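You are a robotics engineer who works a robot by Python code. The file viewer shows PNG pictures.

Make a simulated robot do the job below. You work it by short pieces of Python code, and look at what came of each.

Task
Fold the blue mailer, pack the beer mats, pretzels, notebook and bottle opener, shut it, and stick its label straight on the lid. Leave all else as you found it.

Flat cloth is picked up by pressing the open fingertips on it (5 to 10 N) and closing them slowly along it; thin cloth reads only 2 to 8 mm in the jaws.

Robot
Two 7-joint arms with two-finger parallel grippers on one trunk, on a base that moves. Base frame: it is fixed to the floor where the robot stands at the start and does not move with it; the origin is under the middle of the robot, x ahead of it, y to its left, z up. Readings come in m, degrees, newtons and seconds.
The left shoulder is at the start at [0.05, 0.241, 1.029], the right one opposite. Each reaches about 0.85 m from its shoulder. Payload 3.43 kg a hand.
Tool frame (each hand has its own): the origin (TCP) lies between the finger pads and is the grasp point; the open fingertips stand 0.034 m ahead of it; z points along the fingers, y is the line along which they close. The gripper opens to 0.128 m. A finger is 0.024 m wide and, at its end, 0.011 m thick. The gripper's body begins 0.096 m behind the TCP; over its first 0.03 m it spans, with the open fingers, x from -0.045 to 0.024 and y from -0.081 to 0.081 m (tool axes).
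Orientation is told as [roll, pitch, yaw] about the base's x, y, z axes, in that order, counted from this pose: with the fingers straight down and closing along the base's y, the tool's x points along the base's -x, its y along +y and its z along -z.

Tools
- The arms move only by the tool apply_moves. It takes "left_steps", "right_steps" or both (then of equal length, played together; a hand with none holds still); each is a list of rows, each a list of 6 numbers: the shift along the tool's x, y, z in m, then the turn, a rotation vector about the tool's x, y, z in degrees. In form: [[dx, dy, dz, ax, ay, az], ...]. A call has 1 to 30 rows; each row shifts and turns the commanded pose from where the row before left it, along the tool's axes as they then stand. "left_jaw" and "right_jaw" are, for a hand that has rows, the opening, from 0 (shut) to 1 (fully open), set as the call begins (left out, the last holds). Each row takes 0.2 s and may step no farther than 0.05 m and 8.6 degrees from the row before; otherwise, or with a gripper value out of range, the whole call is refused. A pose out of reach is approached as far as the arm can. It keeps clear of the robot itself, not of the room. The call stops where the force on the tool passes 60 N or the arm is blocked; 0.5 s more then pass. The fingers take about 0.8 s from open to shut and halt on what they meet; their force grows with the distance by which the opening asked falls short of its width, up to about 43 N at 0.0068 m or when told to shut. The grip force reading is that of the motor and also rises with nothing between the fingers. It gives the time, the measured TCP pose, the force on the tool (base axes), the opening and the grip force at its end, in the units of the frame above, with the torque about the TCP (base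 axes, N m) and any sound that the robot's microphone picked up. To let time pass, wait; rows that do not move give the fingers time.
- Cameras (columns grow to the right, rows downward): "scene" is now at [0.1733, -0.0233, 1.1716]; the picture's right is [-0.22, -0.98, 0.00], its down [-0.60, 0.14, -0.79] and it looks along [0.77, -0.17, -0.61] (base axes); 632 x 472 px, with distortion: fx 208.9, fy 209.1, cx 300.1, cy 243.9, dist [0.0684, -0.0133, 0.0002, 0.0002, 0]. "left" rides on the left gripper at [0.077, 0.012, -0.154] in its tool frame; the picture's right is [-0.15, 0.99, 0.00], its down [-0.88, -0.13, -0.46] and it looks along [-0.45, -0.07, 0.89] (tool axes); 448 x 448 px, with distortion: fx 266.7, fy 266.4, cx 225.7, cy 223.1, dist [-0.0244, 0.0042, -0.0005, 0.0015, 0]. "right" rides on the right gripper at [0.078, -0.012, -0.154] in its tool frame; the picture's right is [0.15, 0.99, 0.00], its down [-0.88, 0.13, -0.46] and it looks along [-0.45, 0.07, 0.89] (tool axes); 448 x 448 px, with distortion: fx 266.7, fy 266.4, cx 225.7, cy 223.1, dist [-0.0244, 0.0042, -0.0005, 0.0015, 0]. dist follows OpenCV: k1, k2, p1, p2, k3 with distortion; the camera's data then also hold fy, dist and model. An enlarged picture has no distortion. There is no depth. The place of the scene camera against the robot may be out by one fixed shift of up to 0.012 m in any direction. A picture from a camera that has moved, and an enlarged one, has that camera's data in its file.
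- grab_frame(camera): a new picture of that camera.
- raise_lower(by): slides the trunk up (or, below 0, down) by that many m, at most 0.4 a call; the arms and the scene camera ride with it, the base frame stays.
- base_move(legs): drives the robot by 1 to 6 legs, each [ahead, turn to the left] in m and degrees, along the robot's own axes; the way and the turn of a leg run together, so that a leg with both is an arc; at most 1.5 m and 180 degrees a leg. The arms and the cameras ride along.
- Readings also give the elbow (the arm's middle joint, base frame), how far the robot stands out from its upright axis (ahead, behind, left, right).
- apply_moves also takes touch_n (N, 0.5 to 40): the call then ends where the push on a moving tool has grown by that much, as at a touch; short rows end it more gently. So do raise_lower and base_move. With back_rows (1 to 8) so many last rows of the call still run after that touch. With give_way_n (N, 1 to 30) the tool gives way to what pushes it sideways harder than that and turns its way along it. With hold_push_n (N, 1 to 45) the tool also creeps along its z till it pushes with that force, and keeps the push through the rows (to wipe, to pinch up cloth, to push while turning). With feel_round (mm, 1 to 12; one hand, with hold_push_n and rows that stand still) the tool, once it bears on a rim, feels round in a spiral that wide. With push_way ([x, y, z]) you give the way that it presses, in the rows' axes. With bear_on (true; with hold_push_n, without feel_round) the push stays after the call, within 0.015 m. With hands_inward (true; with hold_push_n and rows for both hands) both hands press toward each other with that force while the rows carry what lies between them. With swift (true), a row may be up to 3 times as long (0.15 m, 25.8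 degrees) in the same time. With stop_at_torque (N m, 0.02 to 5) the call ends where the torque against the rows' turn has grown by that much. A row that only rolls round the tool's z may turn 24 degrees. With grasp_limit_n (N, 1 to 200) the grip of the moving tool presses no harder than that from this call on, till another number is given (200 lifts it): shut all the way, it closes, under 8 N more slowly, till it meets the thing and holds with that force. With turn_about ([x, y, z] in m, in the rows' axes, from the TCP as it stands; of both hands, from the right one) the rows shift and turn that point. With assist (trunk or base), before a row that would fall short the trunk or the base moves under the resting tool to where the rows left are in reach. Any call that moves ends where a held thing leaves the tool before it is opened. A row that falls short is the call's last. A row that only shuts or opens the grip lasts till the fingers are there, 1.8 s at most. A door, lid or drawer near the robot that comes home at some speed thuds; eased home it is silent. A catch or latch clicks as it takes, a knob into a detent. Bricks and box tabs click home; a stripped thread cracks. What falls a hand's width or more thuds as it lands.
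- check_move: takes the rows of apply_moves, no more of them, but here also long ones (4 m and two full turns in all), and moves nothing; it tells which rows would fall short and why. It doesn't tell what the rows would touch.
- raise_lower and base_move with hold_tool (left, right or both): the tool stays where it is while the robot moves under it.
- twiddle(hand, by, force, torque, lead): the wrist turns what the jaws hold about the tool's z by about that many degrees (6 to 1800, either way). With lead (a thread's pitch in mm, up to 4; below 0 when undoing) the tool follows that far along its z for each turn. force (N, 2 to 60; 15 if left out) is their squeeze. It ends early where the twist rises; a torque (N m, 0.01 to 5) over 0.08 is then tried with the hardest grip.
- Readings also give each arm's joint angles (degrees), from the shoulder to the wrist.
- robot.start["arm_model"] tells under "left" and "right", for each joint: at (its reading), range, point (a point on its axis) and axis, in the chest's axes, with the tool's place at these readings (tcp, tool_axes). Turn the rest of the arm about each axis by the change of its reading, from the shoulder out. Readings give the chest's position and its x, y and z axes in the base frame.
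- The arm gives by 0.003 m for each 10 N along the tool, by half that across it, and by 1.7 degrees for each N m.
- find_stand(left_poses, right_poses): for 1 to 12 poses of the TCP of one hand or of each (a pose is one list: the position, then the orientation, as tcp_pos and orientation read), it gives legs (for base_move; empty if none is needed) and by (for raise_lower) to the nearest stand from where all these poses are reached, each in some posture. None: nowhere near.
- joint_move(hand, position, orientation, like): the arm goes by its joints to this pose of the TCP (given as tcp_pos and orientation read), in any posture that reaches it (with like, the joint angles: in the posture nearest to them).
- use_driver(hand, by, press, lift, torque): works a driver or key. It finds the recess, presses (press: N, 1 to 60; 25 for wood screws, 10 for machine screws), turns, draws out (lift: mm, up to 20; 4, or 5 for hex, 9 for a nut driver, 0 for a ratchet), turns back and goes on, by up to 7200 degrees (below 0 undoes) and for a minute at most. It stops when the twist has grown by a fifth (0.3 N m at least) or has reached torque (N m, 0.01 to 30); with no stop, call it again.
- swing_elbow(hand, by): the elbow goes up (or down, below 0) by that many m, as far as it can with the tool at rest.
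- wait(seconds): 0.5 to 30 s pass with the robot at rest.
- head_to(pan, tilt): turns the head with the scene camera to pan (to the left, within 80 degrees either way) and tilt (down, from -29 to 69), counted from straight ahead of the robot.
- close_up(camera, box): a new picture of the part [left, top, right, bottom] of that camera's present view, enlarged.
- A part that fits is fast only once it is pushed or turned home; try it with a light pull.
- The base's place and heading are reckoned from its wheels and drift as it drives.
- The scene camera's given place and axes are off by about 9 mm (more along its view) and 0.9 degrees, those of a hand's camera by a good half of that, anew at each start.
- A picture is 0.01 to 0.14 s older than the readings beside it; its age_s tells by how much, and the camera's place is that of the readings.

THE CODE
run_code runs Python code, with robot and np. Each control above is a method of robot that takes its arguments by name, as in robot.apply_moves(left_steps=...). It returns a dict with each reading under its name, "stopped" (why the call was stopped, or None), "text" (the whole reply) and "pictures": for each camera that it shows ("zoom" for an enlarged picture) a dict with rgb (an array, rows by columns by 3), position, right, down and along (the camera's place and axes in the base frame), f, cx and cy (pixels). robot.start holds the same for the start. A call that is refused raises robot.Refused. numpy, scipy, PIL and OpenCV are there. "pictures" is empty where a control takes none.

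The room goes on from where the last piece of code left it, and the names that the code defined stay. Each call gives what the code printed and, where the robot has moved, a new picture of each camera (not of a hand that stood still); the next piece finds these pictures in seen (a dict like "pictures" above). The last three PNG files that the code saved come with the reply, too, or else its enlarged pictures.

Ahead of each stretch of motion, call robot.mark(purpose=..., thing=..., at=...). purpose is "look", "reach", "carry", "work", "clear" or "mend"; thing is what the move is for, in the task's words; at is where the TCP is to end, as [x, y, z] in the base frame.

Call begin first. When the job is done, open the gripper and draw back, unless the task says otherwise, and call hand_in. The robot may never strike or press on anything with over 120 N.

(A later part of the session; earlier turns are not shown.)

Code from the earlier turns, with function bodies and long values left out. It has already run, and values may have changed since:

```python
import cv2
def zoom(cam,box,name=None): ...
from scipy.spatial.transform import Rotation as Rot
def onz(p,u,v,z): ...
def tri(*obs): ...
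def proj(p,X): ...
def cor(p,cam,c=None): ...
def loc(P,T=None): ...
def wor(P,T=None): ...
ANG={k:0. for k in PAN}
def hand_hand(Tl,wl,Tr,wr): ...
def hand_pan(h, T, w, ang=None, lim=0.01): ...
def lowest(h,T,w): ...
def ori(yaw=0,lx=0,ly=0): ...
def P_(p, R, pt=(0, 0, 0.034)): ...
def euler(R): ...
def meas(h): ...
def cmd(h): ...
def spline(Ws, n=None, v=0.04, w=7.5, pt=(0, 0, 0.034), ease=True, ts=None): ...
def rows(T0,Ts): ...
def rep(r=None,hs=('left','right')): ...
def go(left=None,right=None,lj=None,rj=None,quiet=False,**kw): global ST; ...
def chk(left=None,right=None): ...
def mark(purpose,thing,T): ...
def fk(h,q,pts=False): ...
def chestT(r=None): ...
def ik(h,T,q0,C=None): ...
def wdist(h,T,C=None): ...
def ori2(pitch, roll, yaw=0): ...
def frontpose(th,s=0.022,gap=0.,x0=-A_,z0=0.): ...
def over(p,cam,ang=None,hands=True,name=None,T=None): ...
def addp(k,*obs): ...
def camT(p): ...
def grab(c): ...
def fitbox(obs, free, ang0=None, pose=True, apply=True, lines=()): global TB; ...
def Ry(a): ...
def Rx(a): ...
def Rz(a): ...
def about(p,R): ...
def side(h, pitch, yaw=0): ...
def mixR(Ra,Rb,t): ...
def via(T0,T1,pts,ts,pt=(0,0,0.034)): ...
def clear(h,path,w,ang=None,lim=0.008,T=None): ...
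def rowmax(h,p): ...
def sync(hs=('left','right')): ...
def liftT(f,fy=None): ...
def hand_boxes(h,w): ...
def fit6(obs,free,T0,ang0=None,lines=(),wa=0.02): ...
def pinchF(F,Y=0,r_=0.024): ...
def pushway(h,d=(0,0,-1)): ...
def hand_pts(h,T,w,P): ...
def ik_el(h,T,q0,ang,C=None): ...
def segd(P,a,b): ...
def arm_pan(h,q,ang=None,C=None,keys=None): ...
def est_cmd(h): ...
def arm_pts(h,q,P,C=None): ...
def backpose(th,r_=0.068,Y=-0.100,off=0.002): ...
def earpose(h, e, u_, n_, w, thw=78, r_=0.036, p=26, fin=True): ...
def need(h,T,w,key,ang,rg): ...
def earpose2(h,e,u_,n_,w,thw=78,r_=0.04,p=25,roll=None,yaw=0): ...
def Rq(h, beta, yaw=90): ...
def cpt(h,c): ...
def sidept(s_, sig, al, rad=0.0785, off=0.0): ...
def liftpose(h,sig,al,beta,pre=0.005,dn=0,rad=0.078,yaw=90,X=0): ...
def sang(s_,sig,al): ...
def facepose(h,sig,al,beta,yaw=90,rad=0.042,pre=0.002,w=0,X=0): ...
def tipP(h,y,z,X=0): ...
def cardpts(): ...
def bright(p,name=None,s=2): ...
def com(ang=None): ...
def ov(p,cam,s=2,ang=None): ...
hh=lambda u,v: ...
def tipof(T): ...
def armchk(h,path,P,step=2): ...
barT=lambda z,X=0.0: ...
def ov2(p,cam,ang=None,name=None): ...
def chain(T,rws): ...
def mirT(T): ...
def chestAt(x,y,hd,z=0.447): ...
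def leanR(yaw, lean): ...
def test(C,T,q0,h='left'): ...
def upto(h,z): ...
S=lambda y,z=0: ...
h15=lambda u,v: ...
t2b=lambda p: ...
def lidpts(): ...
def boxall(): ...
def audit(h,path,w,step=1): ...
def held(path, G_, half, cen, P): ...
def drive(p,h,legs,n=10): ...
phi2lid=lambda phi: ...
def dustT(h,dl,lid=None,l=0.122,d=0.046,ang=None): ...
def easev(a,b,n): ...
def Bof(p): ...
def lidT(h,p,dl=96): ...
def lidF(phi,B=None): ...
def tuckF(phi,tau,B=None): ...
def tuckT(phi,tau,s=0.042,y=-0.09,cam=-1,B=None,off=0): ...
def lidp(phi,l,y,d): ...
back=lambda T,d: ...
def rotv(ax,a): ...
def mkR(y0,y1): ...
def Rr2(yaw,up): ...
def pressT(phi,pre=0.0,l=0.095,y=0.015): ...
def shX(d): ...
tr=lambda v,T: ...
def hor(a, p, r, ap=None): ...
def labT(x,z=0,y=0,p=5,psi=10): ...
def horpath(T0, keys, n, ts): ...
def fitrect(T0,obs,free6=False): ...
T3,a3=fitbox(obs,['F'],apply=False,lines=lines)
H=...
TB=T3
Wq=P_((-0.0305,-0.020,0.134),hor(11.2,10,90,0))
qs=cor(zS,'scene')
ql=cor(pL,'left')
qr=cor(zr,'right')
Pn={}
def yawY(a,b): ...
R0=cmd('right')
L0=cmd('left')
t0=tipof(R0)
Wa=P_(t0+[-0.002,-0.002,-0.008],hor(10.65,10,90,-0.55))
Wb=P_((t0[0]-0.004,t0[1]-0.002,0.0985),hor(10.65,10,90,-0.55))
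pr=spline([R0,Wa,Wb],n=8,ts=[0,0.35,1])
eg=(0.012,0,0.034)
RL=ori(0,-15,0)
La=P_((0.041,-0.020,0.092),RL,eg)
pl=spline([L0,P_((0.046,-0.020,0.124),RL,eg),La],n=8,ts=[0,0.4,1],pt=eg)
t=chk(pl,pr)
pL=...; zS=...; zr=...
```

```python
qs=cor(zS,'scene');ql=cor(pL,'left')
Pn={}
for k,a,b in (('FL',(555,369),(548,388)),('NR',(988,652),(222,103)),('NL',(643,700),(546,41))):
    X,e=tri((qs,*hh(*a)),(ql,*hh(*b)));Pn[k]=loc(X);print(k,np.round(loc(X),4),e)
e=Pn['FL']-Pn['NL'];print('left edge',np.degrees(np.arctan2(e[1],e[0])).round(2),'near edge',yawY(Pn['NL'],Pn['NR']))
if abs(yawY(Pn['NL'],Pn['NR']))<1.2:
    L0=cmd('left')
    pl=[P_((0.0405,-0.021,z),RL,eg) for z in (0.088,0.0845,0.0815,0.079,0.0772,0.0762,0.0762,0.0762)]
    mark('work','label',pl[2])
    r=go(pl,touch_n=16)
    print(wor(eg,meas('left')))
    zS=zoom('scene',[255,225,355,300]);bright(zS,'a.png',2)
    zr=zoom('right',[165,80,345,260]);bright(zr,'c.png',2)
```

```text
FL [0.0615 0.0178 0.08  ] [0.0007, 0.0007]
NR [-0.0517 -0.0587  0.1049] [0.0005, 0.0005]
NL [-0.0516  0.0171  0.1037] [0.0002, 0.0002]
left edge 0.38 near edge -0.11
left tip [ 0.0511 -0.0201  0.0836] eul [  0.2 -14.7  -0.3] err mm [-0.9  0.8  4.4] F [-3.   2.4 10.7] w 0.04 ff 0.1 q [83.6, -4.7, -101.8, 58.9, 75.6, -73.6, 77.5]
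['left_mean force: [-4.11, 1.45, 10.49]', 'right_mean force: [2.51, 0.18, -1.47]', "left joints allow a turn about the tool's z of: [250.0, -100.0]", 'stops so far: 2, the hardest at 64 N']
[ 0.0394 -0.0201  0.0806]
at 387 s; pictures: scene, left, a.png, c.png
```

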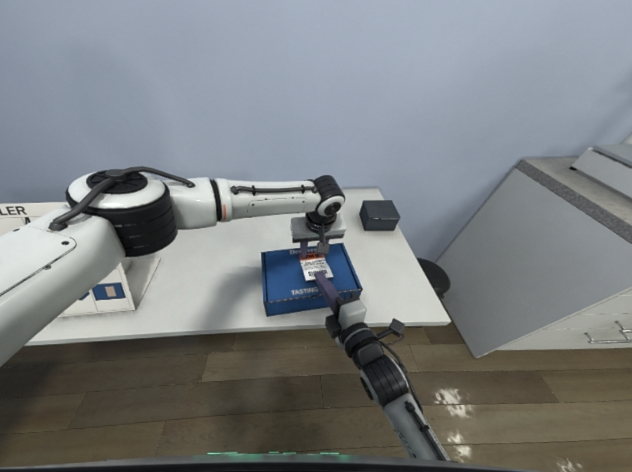

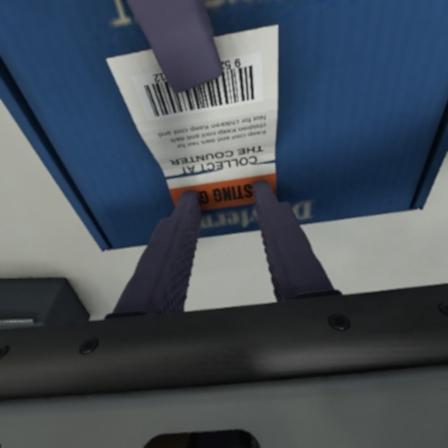

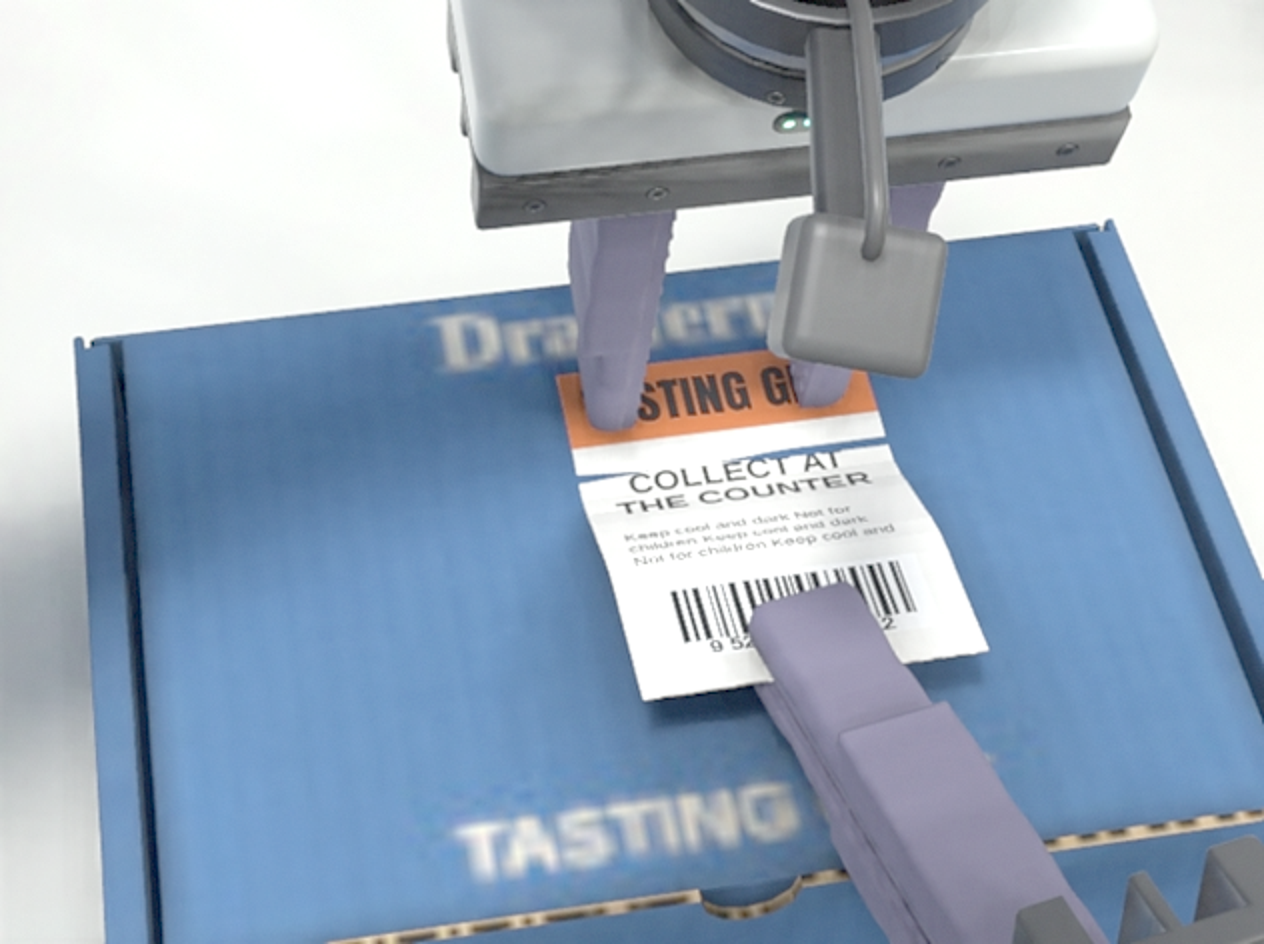

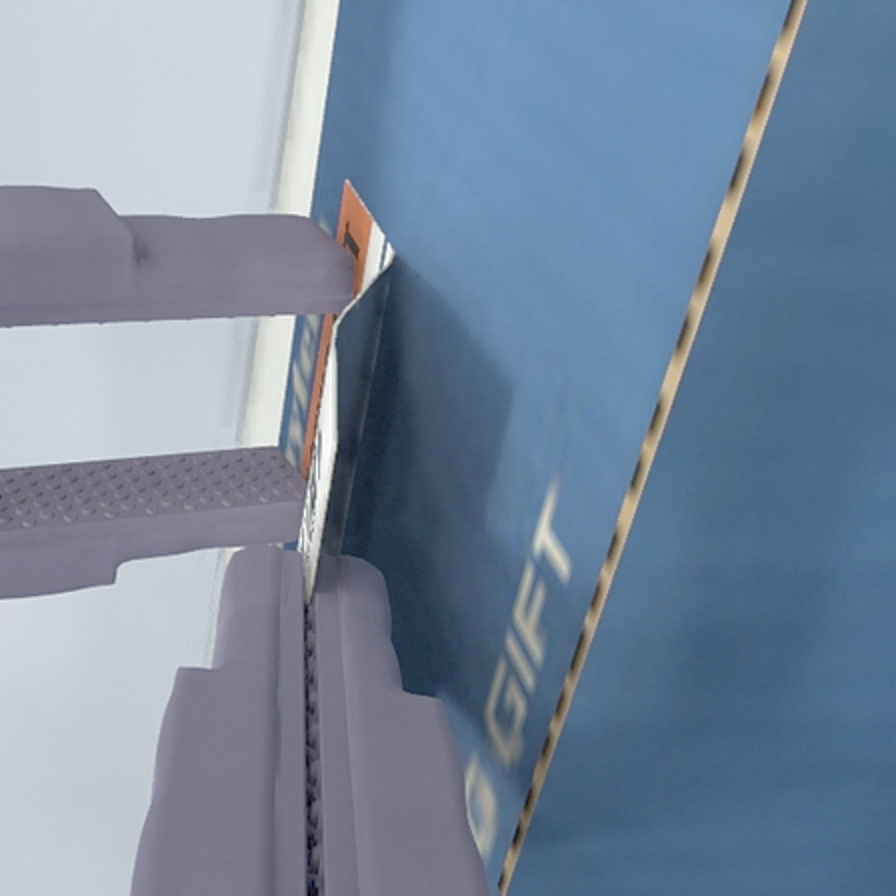

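```python
R0=cmd('right');ax=R0[:3,2]
pr=[R0,R0]+[tr(-ax*d+np.array([0,-0.15*d,0]),R0) for d in (0.004,0.012,0.022,0.031,0.036)]
print(chk(None,pr))
mark('clear','label',pr[-1])
r=go(None,pr,rj=0.009)
rep(hs=('left',))
zS=zoom('scene',[255,225,355,300]);bright(zS,'a.png',2)
zr=zoom('right',[165,80,345,260]);bright(zr,'c.png',2)
```

```text
every row is in reach
right tip [-0.0699 -0.0342  0.1079] eul [-79.6  -2.4 100.7] err mm [-0.5 -0.4  3.6] F [-0.3  0.  -0.2] w 0.0082 ff 0.1 q [-27.2, 11.2, -20.7, 120.6, -11.7, -12.1, -75.7]
["right joints allow a turn about the tool's z of: [20.0, -180.0]", 'stops so far: 2, the hardest at 64 N']
left tip [ 0.0512 -0.0203  0.0836] eul [  0.1 -14.9  -0.4] err mm [-0.8  0.7  4.4] F [-2.6  1.8  9.7] w 0.0395 ff 0.0 q [83.6, -4.6, -101.8, 58.9, 75.6, -73.5, 77.5]
["right joints allow a turn about the tool's z of: [20.0, -180.0]", 'stops so far: 2, the hardest at 64 N']
at 390 s; pictures: scene, right, a.png, c.png
```

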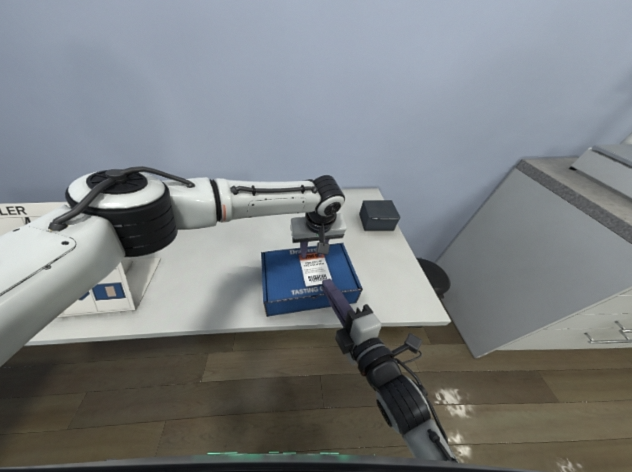

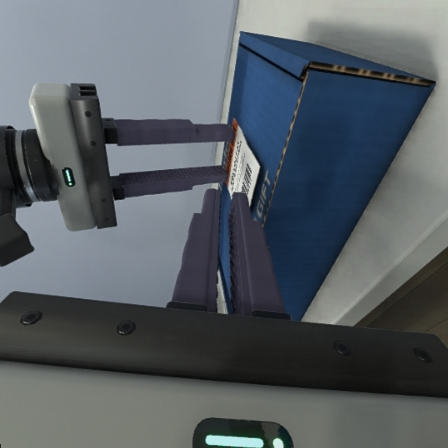

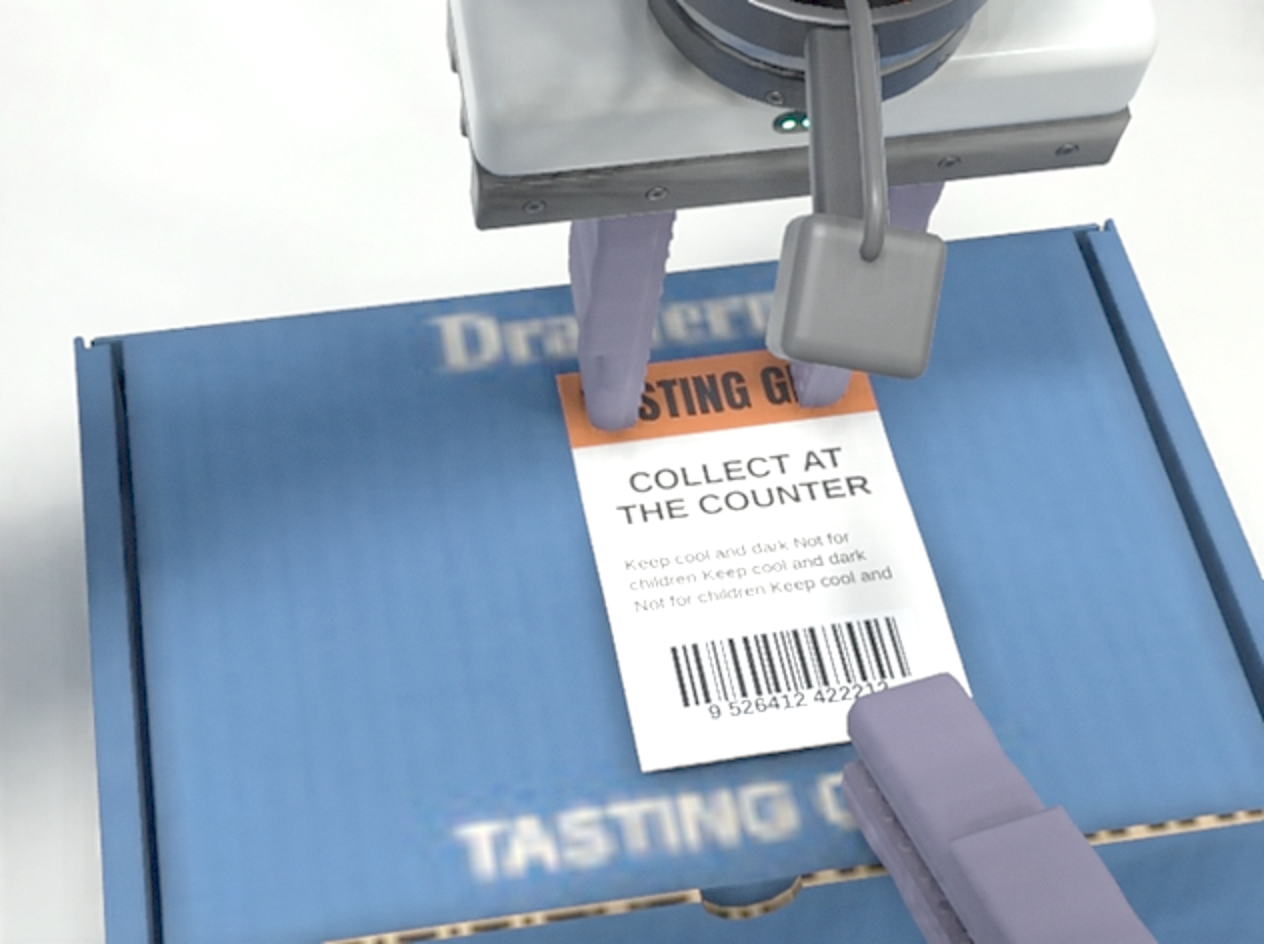

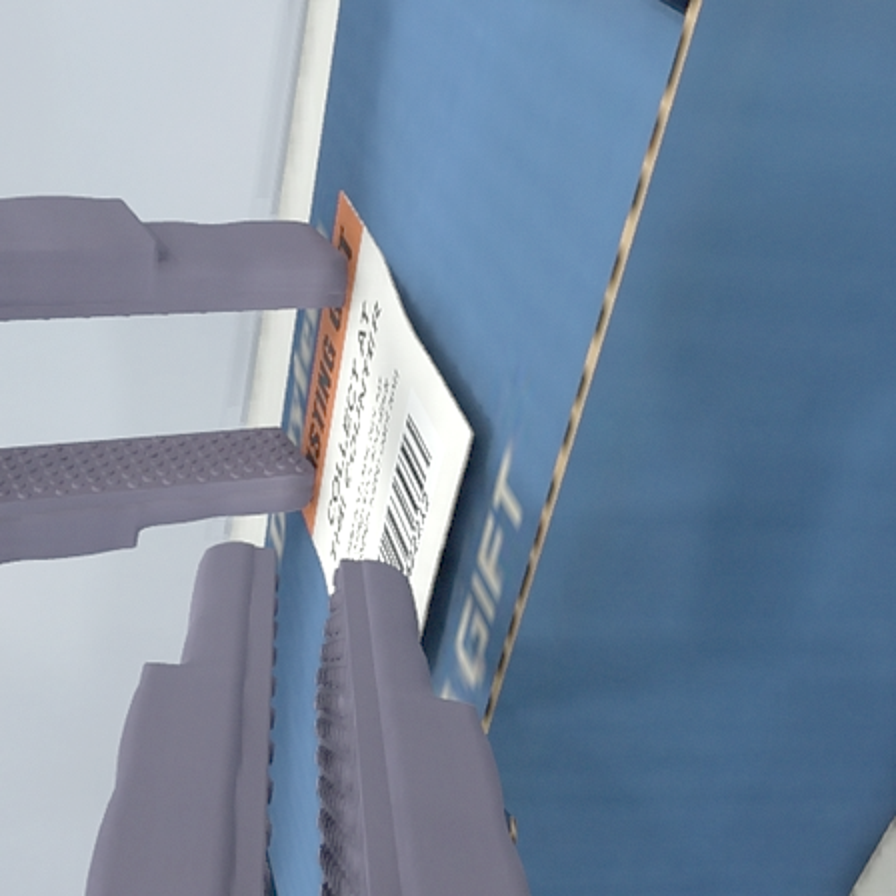

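```python
R0=cmd('right');L0=cmd('left')
Wr=P_((-0.125,-0.20,0.17),hor(30,15,90))
pr=spline(via(R0,Wr,[(-0.085,-0.055,0.122),(-0.11,-0.12,0.15)],[0.15,0.55]),n=10)
Lp=lambda x,z:P_((x,-0.021,z),RL,eg)
pl=[Lp(0.0405,0.081),Lp(0.037,0.088),Lp(0.024,0.0915),Lp(0.010,0.090),Lp(0.004,0.085),Lp(0.003,0.0805),Lp(0.003,0.0775),Lp(0.003,0.0752),Lp(0.003,0.0745),Lp(0.003,0.0745),Lp(0.003,0.0745)]
t=chk(pl,pr);print(t,min(hand_hand(a,0.04,b,0.009) for a,b in zip(pl,pr)))
if t.startswith('every'):
    mark('work','label',pl[5])
    r=go(pl,pr)
    print(wor(eg,meas('left')))
    zS=zoom('scene',[255,225,355,300]);bright(zS,'a.png',2)
    pR=grab('right');uv=proj(cor(pR,'right'),wor((0,-0.02,0.08)))[0];zr=zoom('right',[max(0,uv[0]-60),max(0,uv[1]-60),min(448,uv[0]+60),min(448,uv[1]+60)]);bright(zr,'c.png',2)
```

```text
every row is in reach (0.0813, 'body', 'tip-')
left tip [ 0.0161 -0.0205  0.0817] eul [  0.1 -14.9  -0.3] err mm [1.5 0.5 4.2] F [-2.6  1.9  9.6] w 0.0395 ff 0.0 q [85.2, -2.7, -103.6, 69.0, 75.1, -74.4, 85.8]
right tip [-0.1271 -0.1985  0.1716] eul [-74.8  -0.4 120.1] err mm [-2.   1.4  1.7] F [0.1 0.5 0.3] w 0.0082 ff 0.0 q [-57.6, 72.6, 18.6, 124.0, 15.3, 13.9, -51.1]
["left joints allow a turn about the tool's z of: [260.0, -90.0]", "right joints allow a turn about the tool's z of: [250.0, -200.0]", 'stops so far: 2, the hardest at 64 N']
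[ 0.0045 -0.0204  0.0787]
at 392 s; pictures: scene, right, left, a.png, c.png
```

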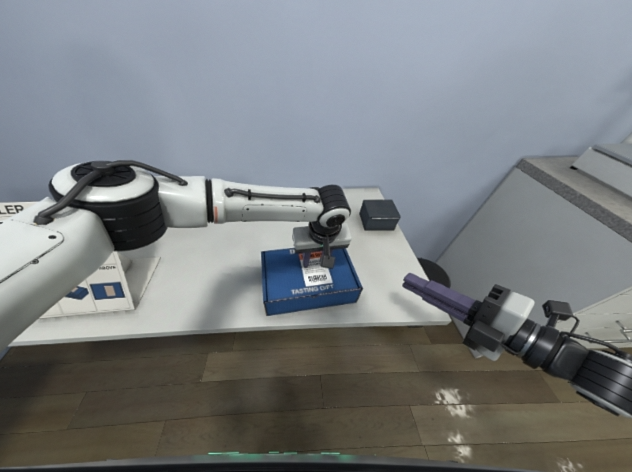

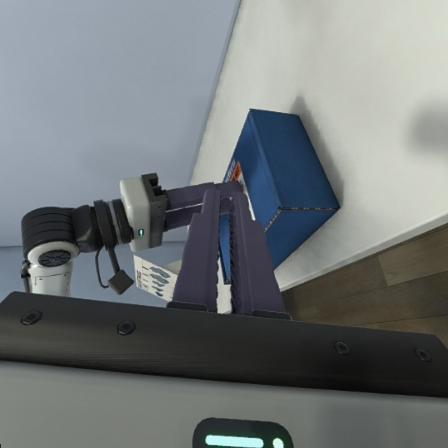

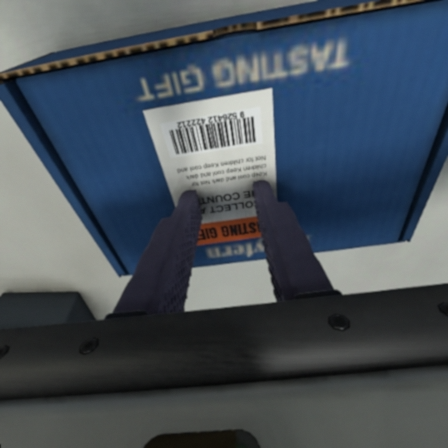

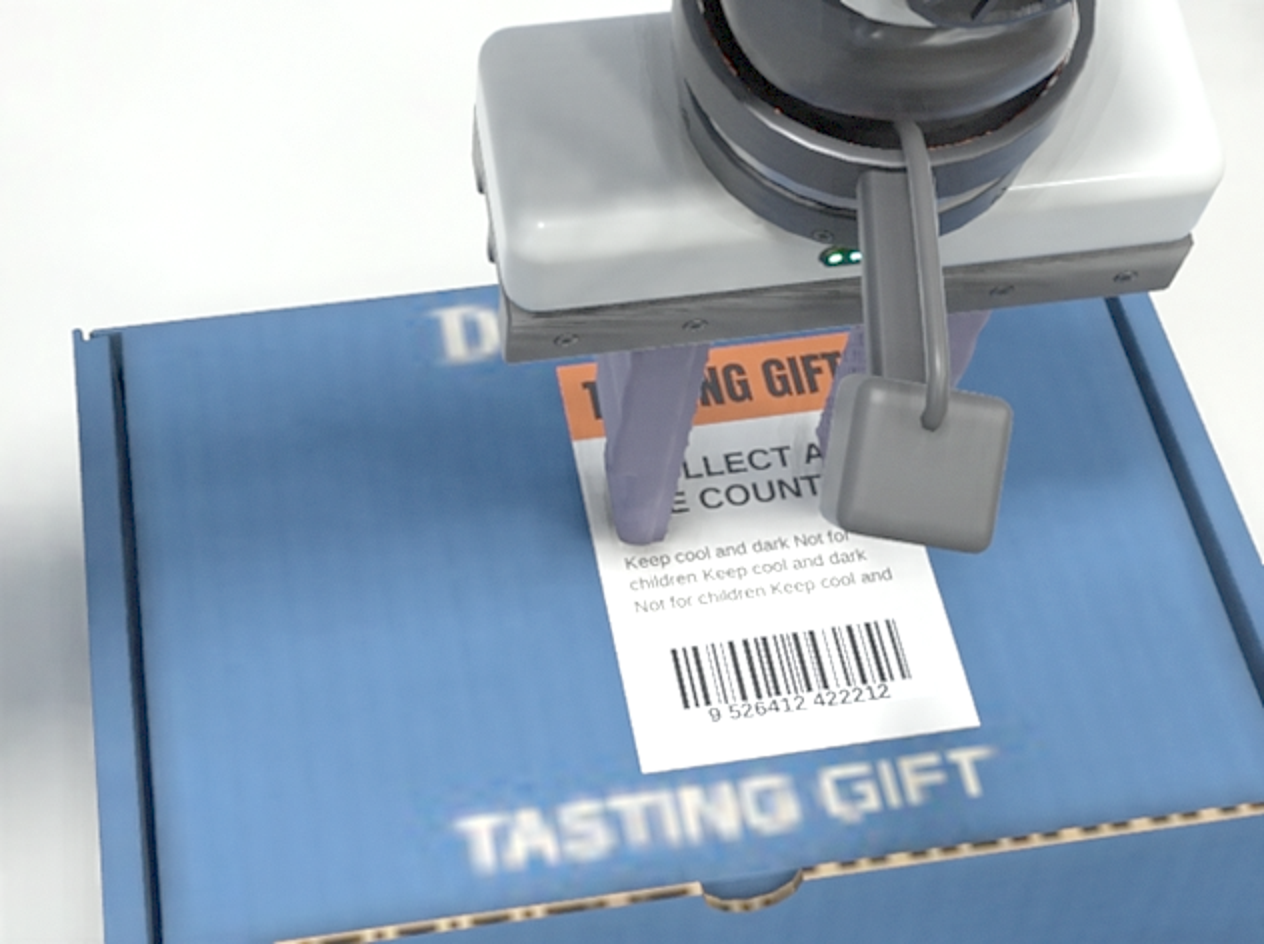

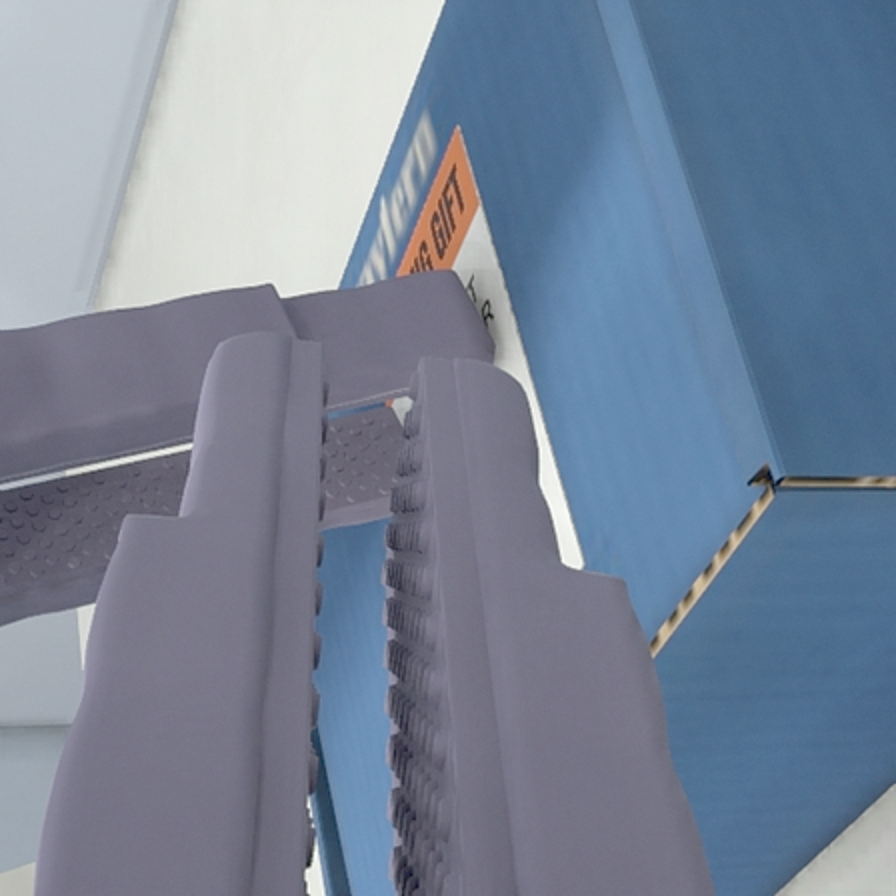

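```python
pl=[Lp(0.003,0.079),Lp(-0.001,0.086),Lp(-0.014,0.0895),Lp(-0.029,0.088),Lp(-0.036,0.083),Lp(-0.037,0.0785),Lp(-0.037,0.0755),Lp(-0.037,0.0732),Lp(-0.037,0.0722),Lp(-0.037,0.0722),Lp(-0.037,0.0722)]
t=chk(pl);print(t)
if t.startswith('every'):
    mark('work','label',pl[5])
    r=go(pl,None,rj=0.10)
    print(wor(eg,meas('left')))
    zS=zoom('scene',[255,225,375,325]);bright(zS,'a.png',2)
    pR=grab('right');uv=proj(cor(pR,'right'),wor((0,-0.02,0.08)))[0];zr=zoom('right',[max(0,uv[0]-60),max(0,uv[1]-60),min(448,uv[0]+60),min(448,uv[1]+60)]);bright(zr,'c.png',2)
```

```text
every row is in reach
left tip [-0.0227 -0.0203  0.0813] eul [  0.2 -15.5  -0.1] err mm [2.4 0.6 6. ] F [-0.1  4.1 14.1] w 0.0395 ff 0.0 q [85.2, -1.7, -103.8, 78.4, 72.1, -76.5, 94.4]
right tip [-0.1258 -0.2001  0.1713] eul [-74.9  -0.3 120.1] err mm [-0.7 -0.2  1.4] F [1.2 0.5 0. ] w 0.1002 ff 0.1 q [-57.2, 72.5, 18.2, 123.8, 15.2, 14.1, -51.2]
['left_mean force: [-1.07, 3.47, 14.05]', 'right_mean force: [0.25, -0.19, -0.05]', "left joints allow a turn about the tool's z of: [260.0, -80.0]", "right joints allow a turn about the tool's z of: [250.0, -200.0]", 'stops so far: 2, the hardest at 64 N']
[-0.0343 -0.0203  0.0781]
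at 394 s; pictures: scene, right, left, a.png, c.png
```

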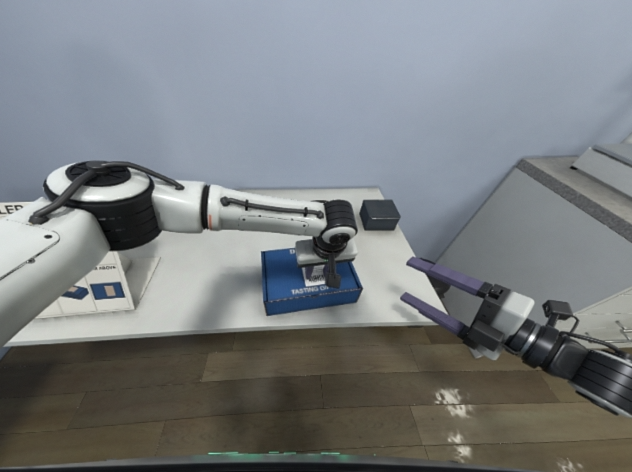

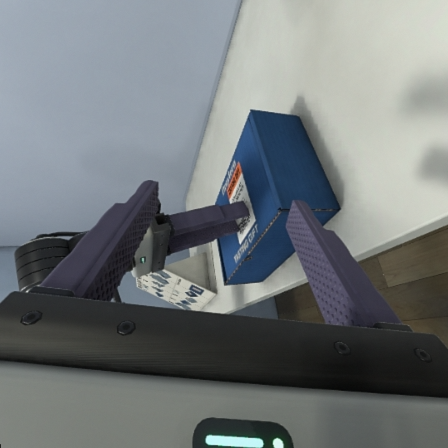

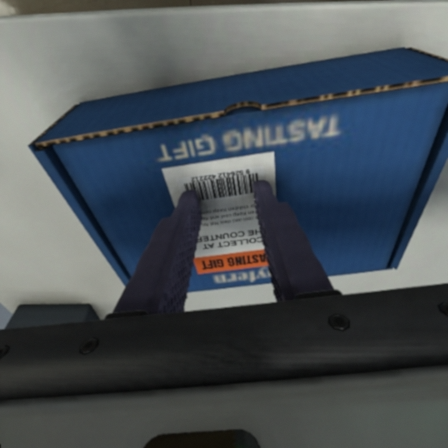

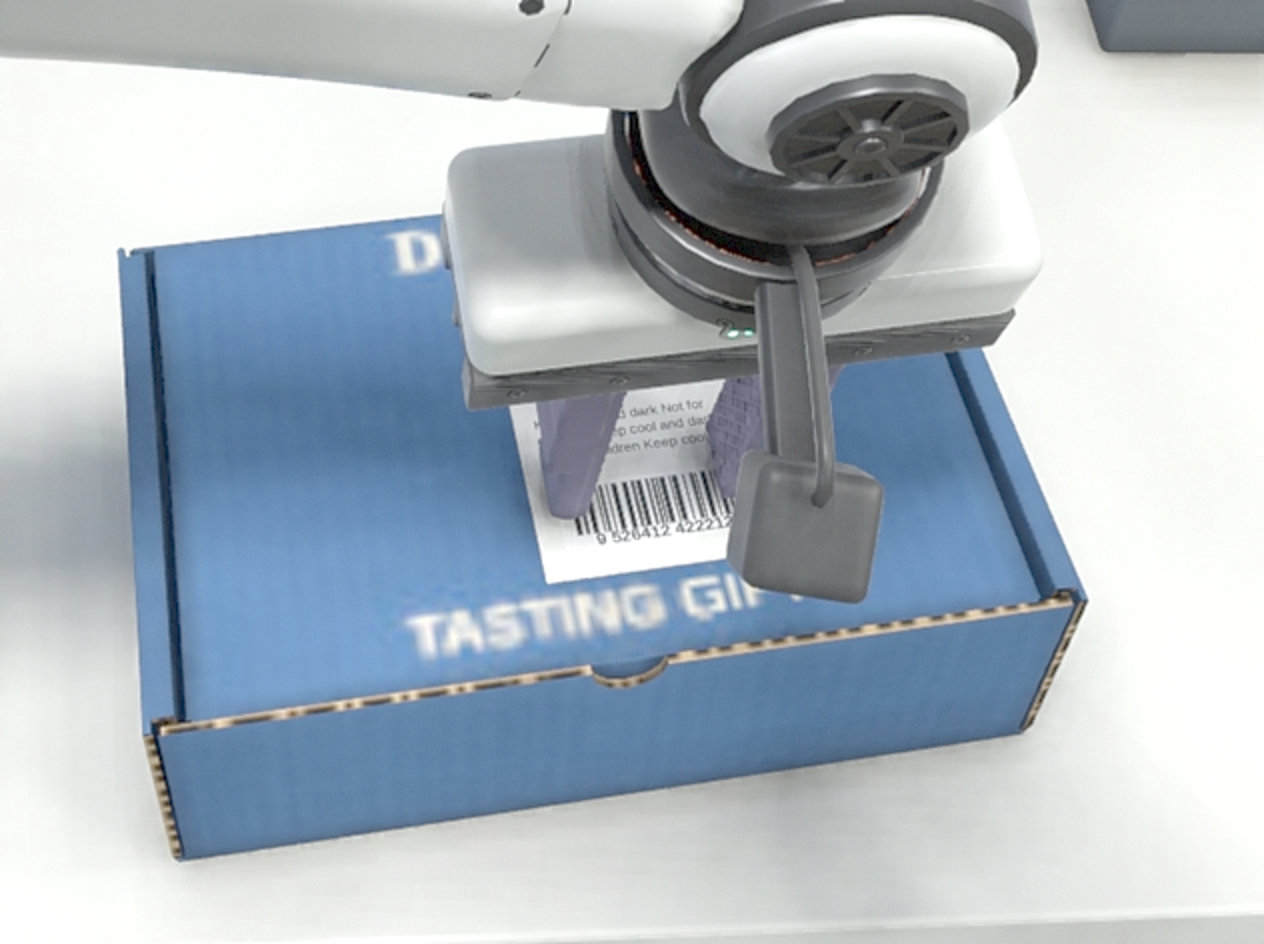

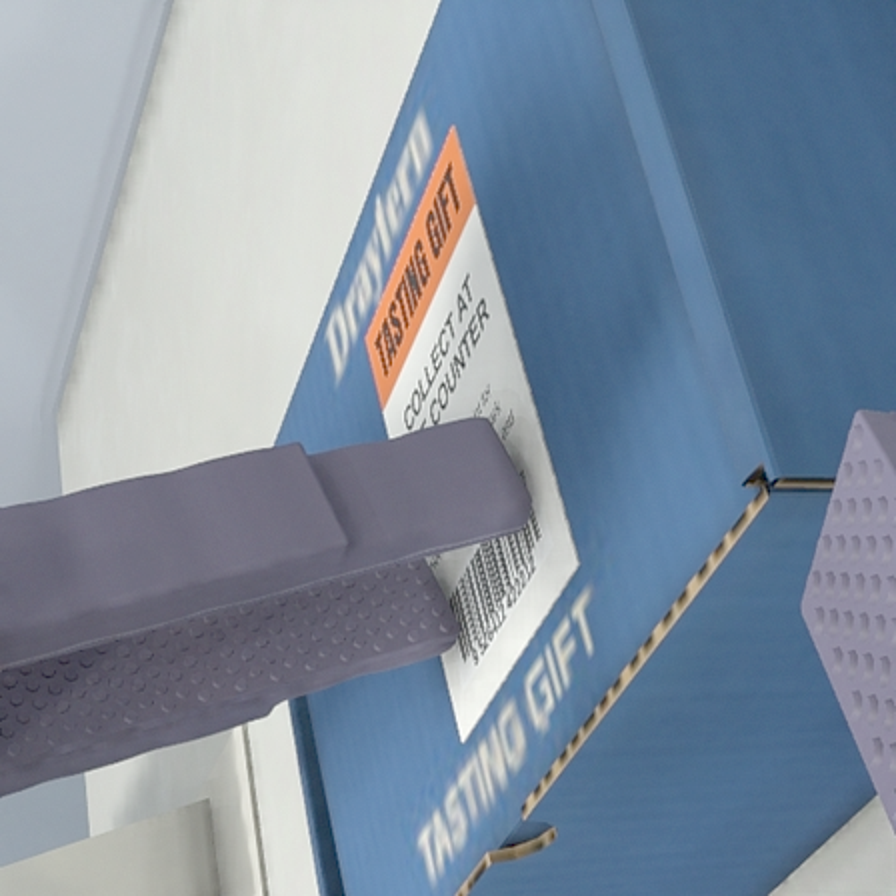

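```python
L0=cmd('left')
p1=[Lp(-0.037,0.078),Lp(-0.038,0.090),Lp(-0.041,0.110)]
Le=P_((-0.10,0.23,0.21),ori(0,-15,0))
p2=spline(via(p1[-1],Le,[(-0.05,0.04,0.165)],[0.3]),v=0.04)
print(chk(p1+p2));audit('left',p1+p2,0.1)
mark('clear','label',Le)
r=go(p1,quiet=True)
r=go(p2,lj=0.10)
zS=zoom('scene',[245,228,375,325]);bright(zS,'a.png',2)
pR=grab('right');uv=proj(cor(pR,'right'),wor((0,-0.02,0.08)))[0];zr=zoom('right',[max(0,uv[0]-60),max(0,uv[1]-60),min(448,uv[0]+60),min(448,uv[1]+60)]);bright(zr,'b.png',2)
pS=grab('scene');bright(pS,'c.png',2)
```

```text
every row is in reach
arm-card 0.258 arm-lid 0.156 hand-card 0.270 hand-lid -0.000 wd 0.271..0.499 ikerr 0.0 q end [ 88.  48. -83. 135.  78. -96.  95.]
left tip [-0.0988  0.2302  0.2085] eul [ -0.3 -15.   -0.1] err mm [ 1.2  0.4 -1.5] F [ 0.5  0.7 -0.3] w 0.1003 ff 0.0 q [101.2, 49.1, -97.2, 135.3, 81.1, -86.9, 96.1]
["left joints allow a turn about the tool's z of: [270.0, -70.0]", 'stops so far: 2, the hardest at 64 N']
at 397 s; pictures: scene, left, a.png, b.png, c.png
```

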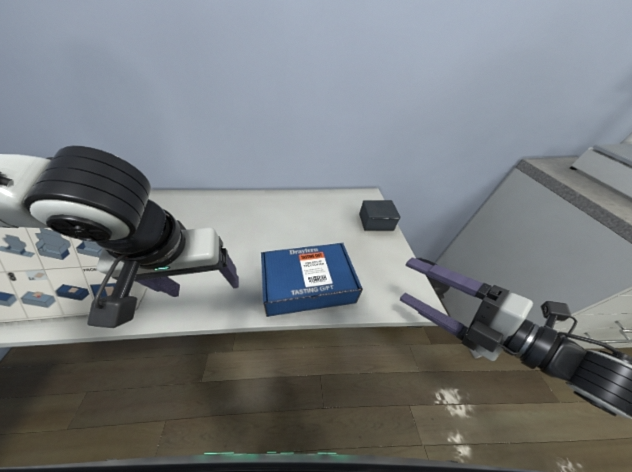

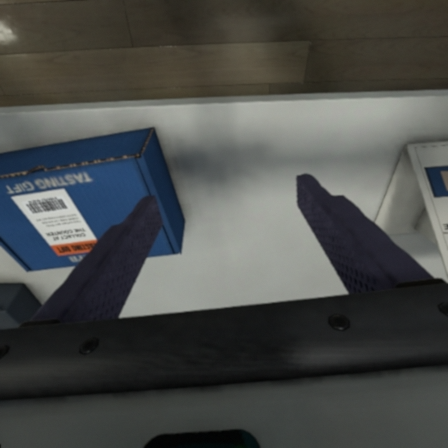

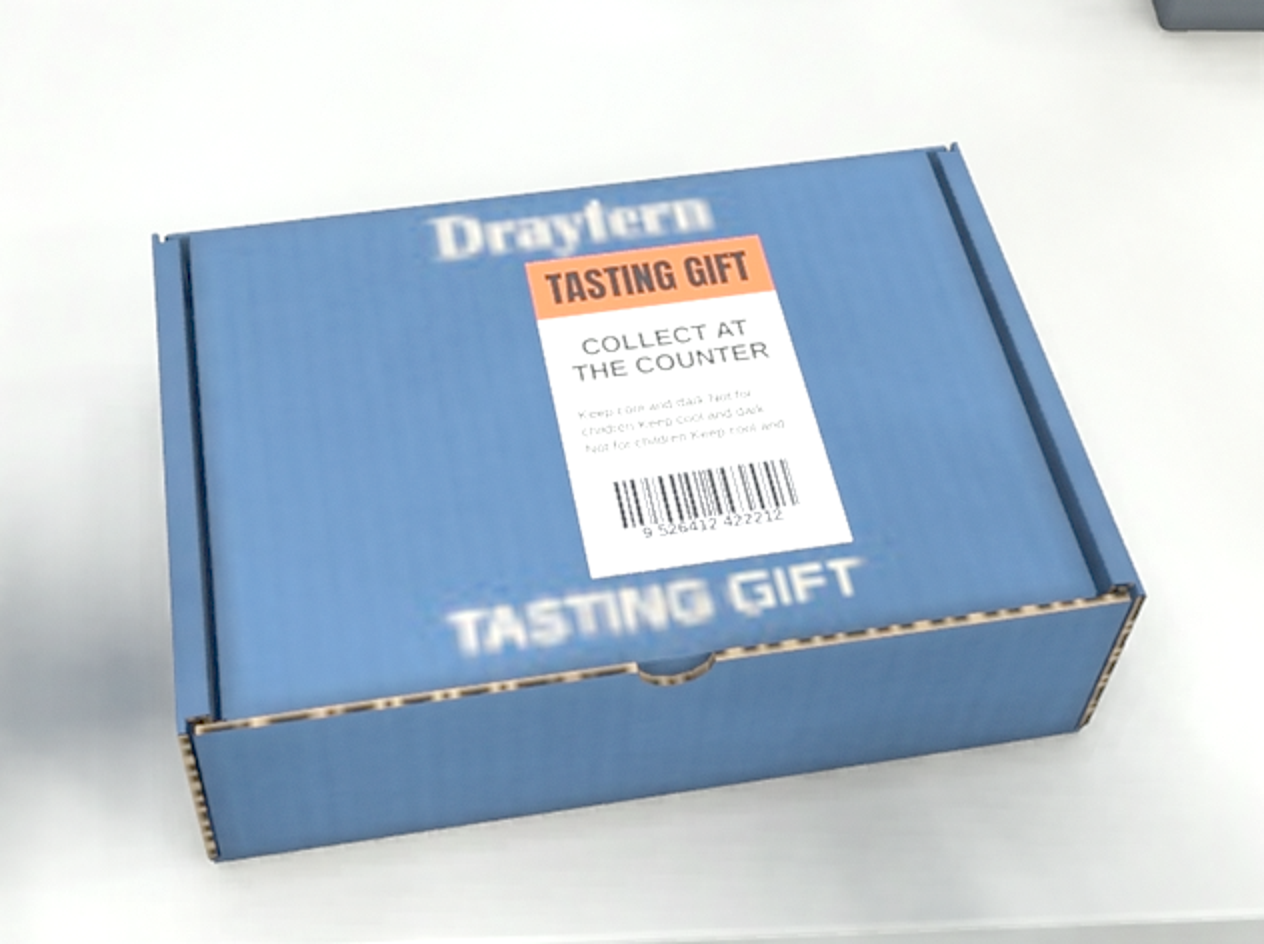

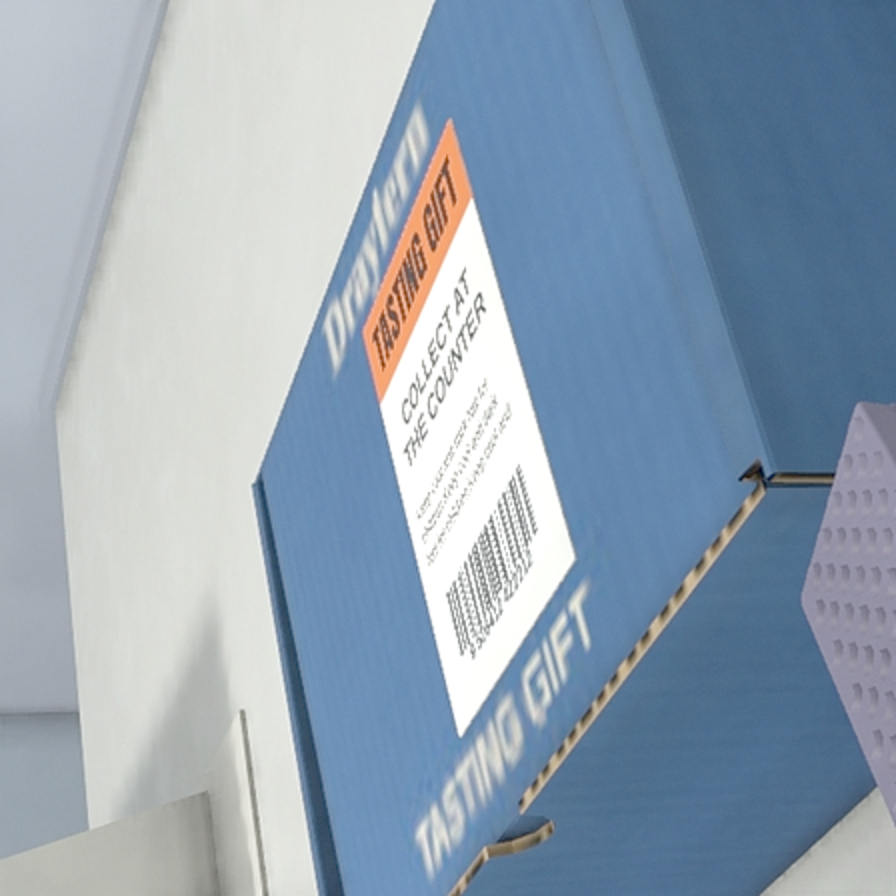

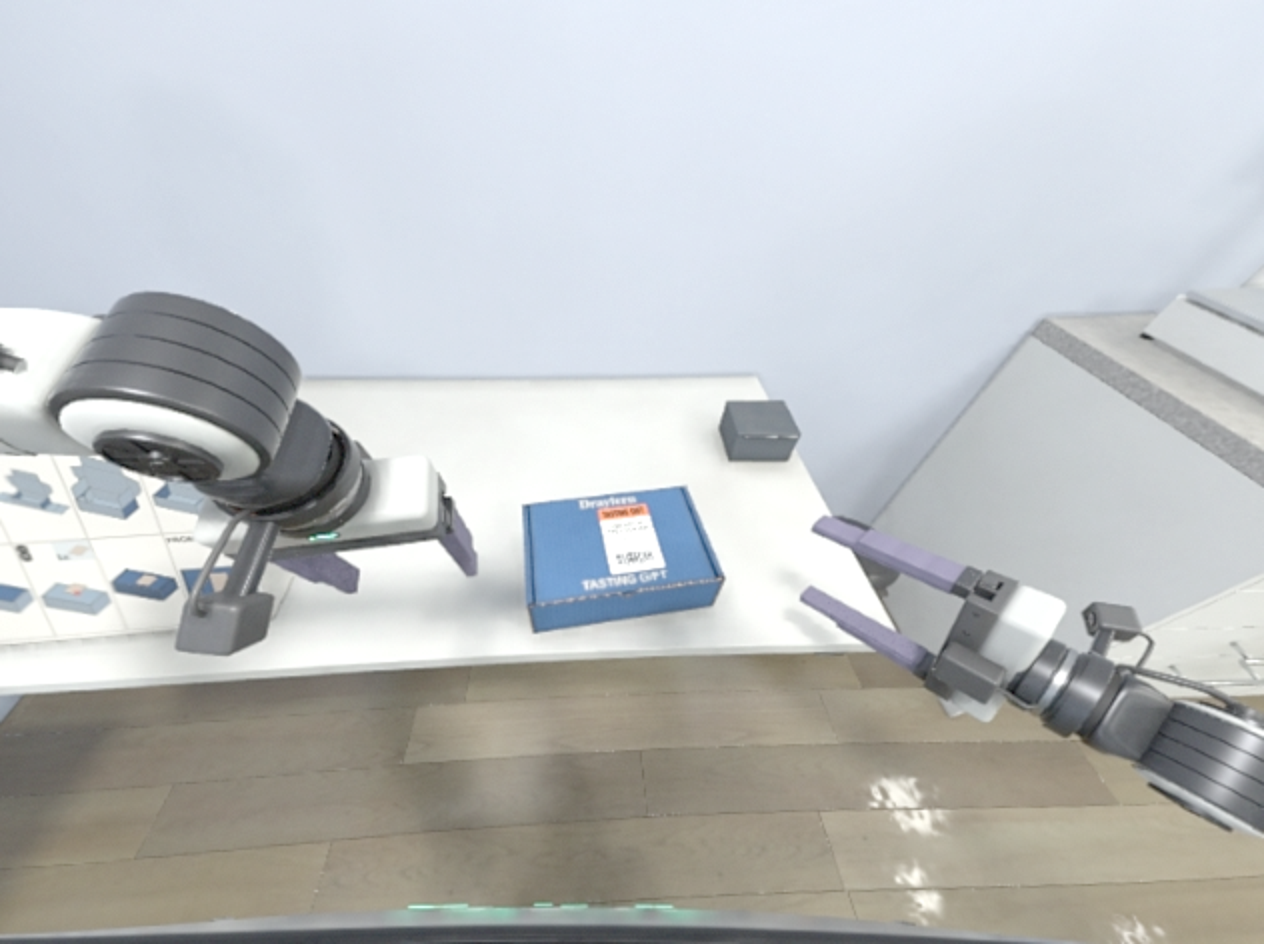

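```python
qs=cor(zS,'scene')
Q=[loc(onz(qs,*hh(*c),TB[2,3]+z)) for c,z in zip([(526,262),(759,235),(853,541),(591,579),(188,234),(930,150),(152,234),(958,143),(1146,597),(178,733)],(0.081,0.081,0.078,0.078,0.0825,0.0825,0.084,0.084,0.084,0.084))]
e=(Q[0]+Q[1]-Q[2]-Q[3])/2;eb=(Q[6]+Q[7]-Q[8]-Q[9])/2
print('label axis',np.degrees(np.arctan2(e[1],e[0])).round(2),'box axis',np.degrees(np.arctan2(eb[1],eb[0])).round(2),'label ends',yawY(Q[0],Q[1]),yawY(Q[3],Q[2]),'lid hinge',yawY(Q[4],Q[5]))
print('label centre from box centre',(np.mean(Q[:4],0)-np.mean(Q[6:],0)).round(4))
r=robot.wait(seconds=4);print(r['stopped'],[l for l in r['text'].split('\n') if 'sound' in l or 'heard' in l or 'stops' in l])
z2=zoom('scene',[245,228,375,325]);bright(z2,'a.png',2)
print('mean picture change',np.abs(cv2.GaussianBlur(z2['rgb'],(5,5),0).astype(float)-cv2.GaussianBlur(zS['rgb'],(5,5),0)).mean().round(2))
```

```text
label axis 0.1 box axis 0.0 label ends -0.2 0.42 lid hinge -0.11
label centre from box centre [ 0.0029 -0.021  -0.0045]
None ['stops so far: 2, the hardest at 64 N']
mean picture change 0.44
at 401 s; pictures: scene, a.png
```

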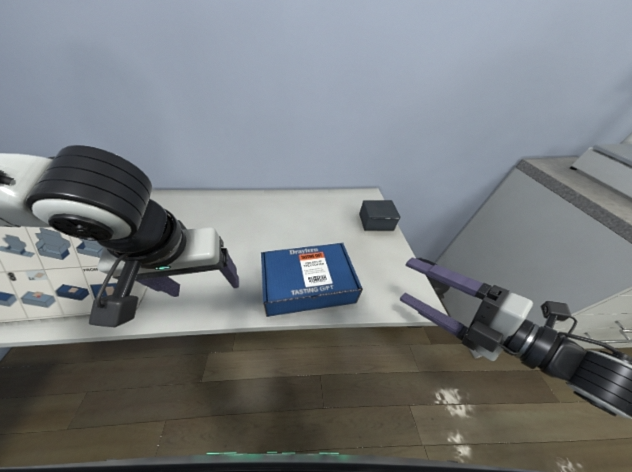

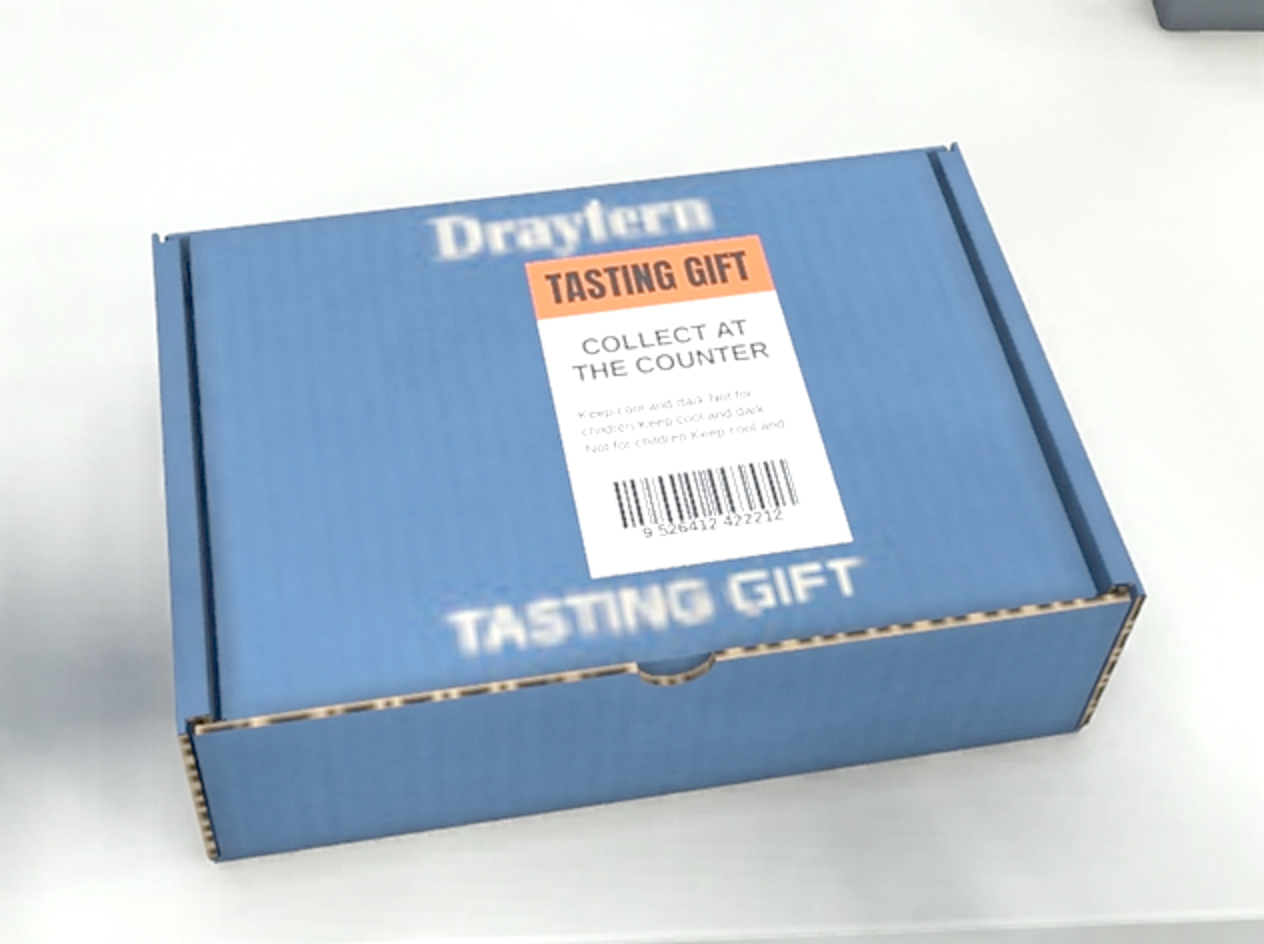

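Request:
hand_in()

```text
Handed in.
```

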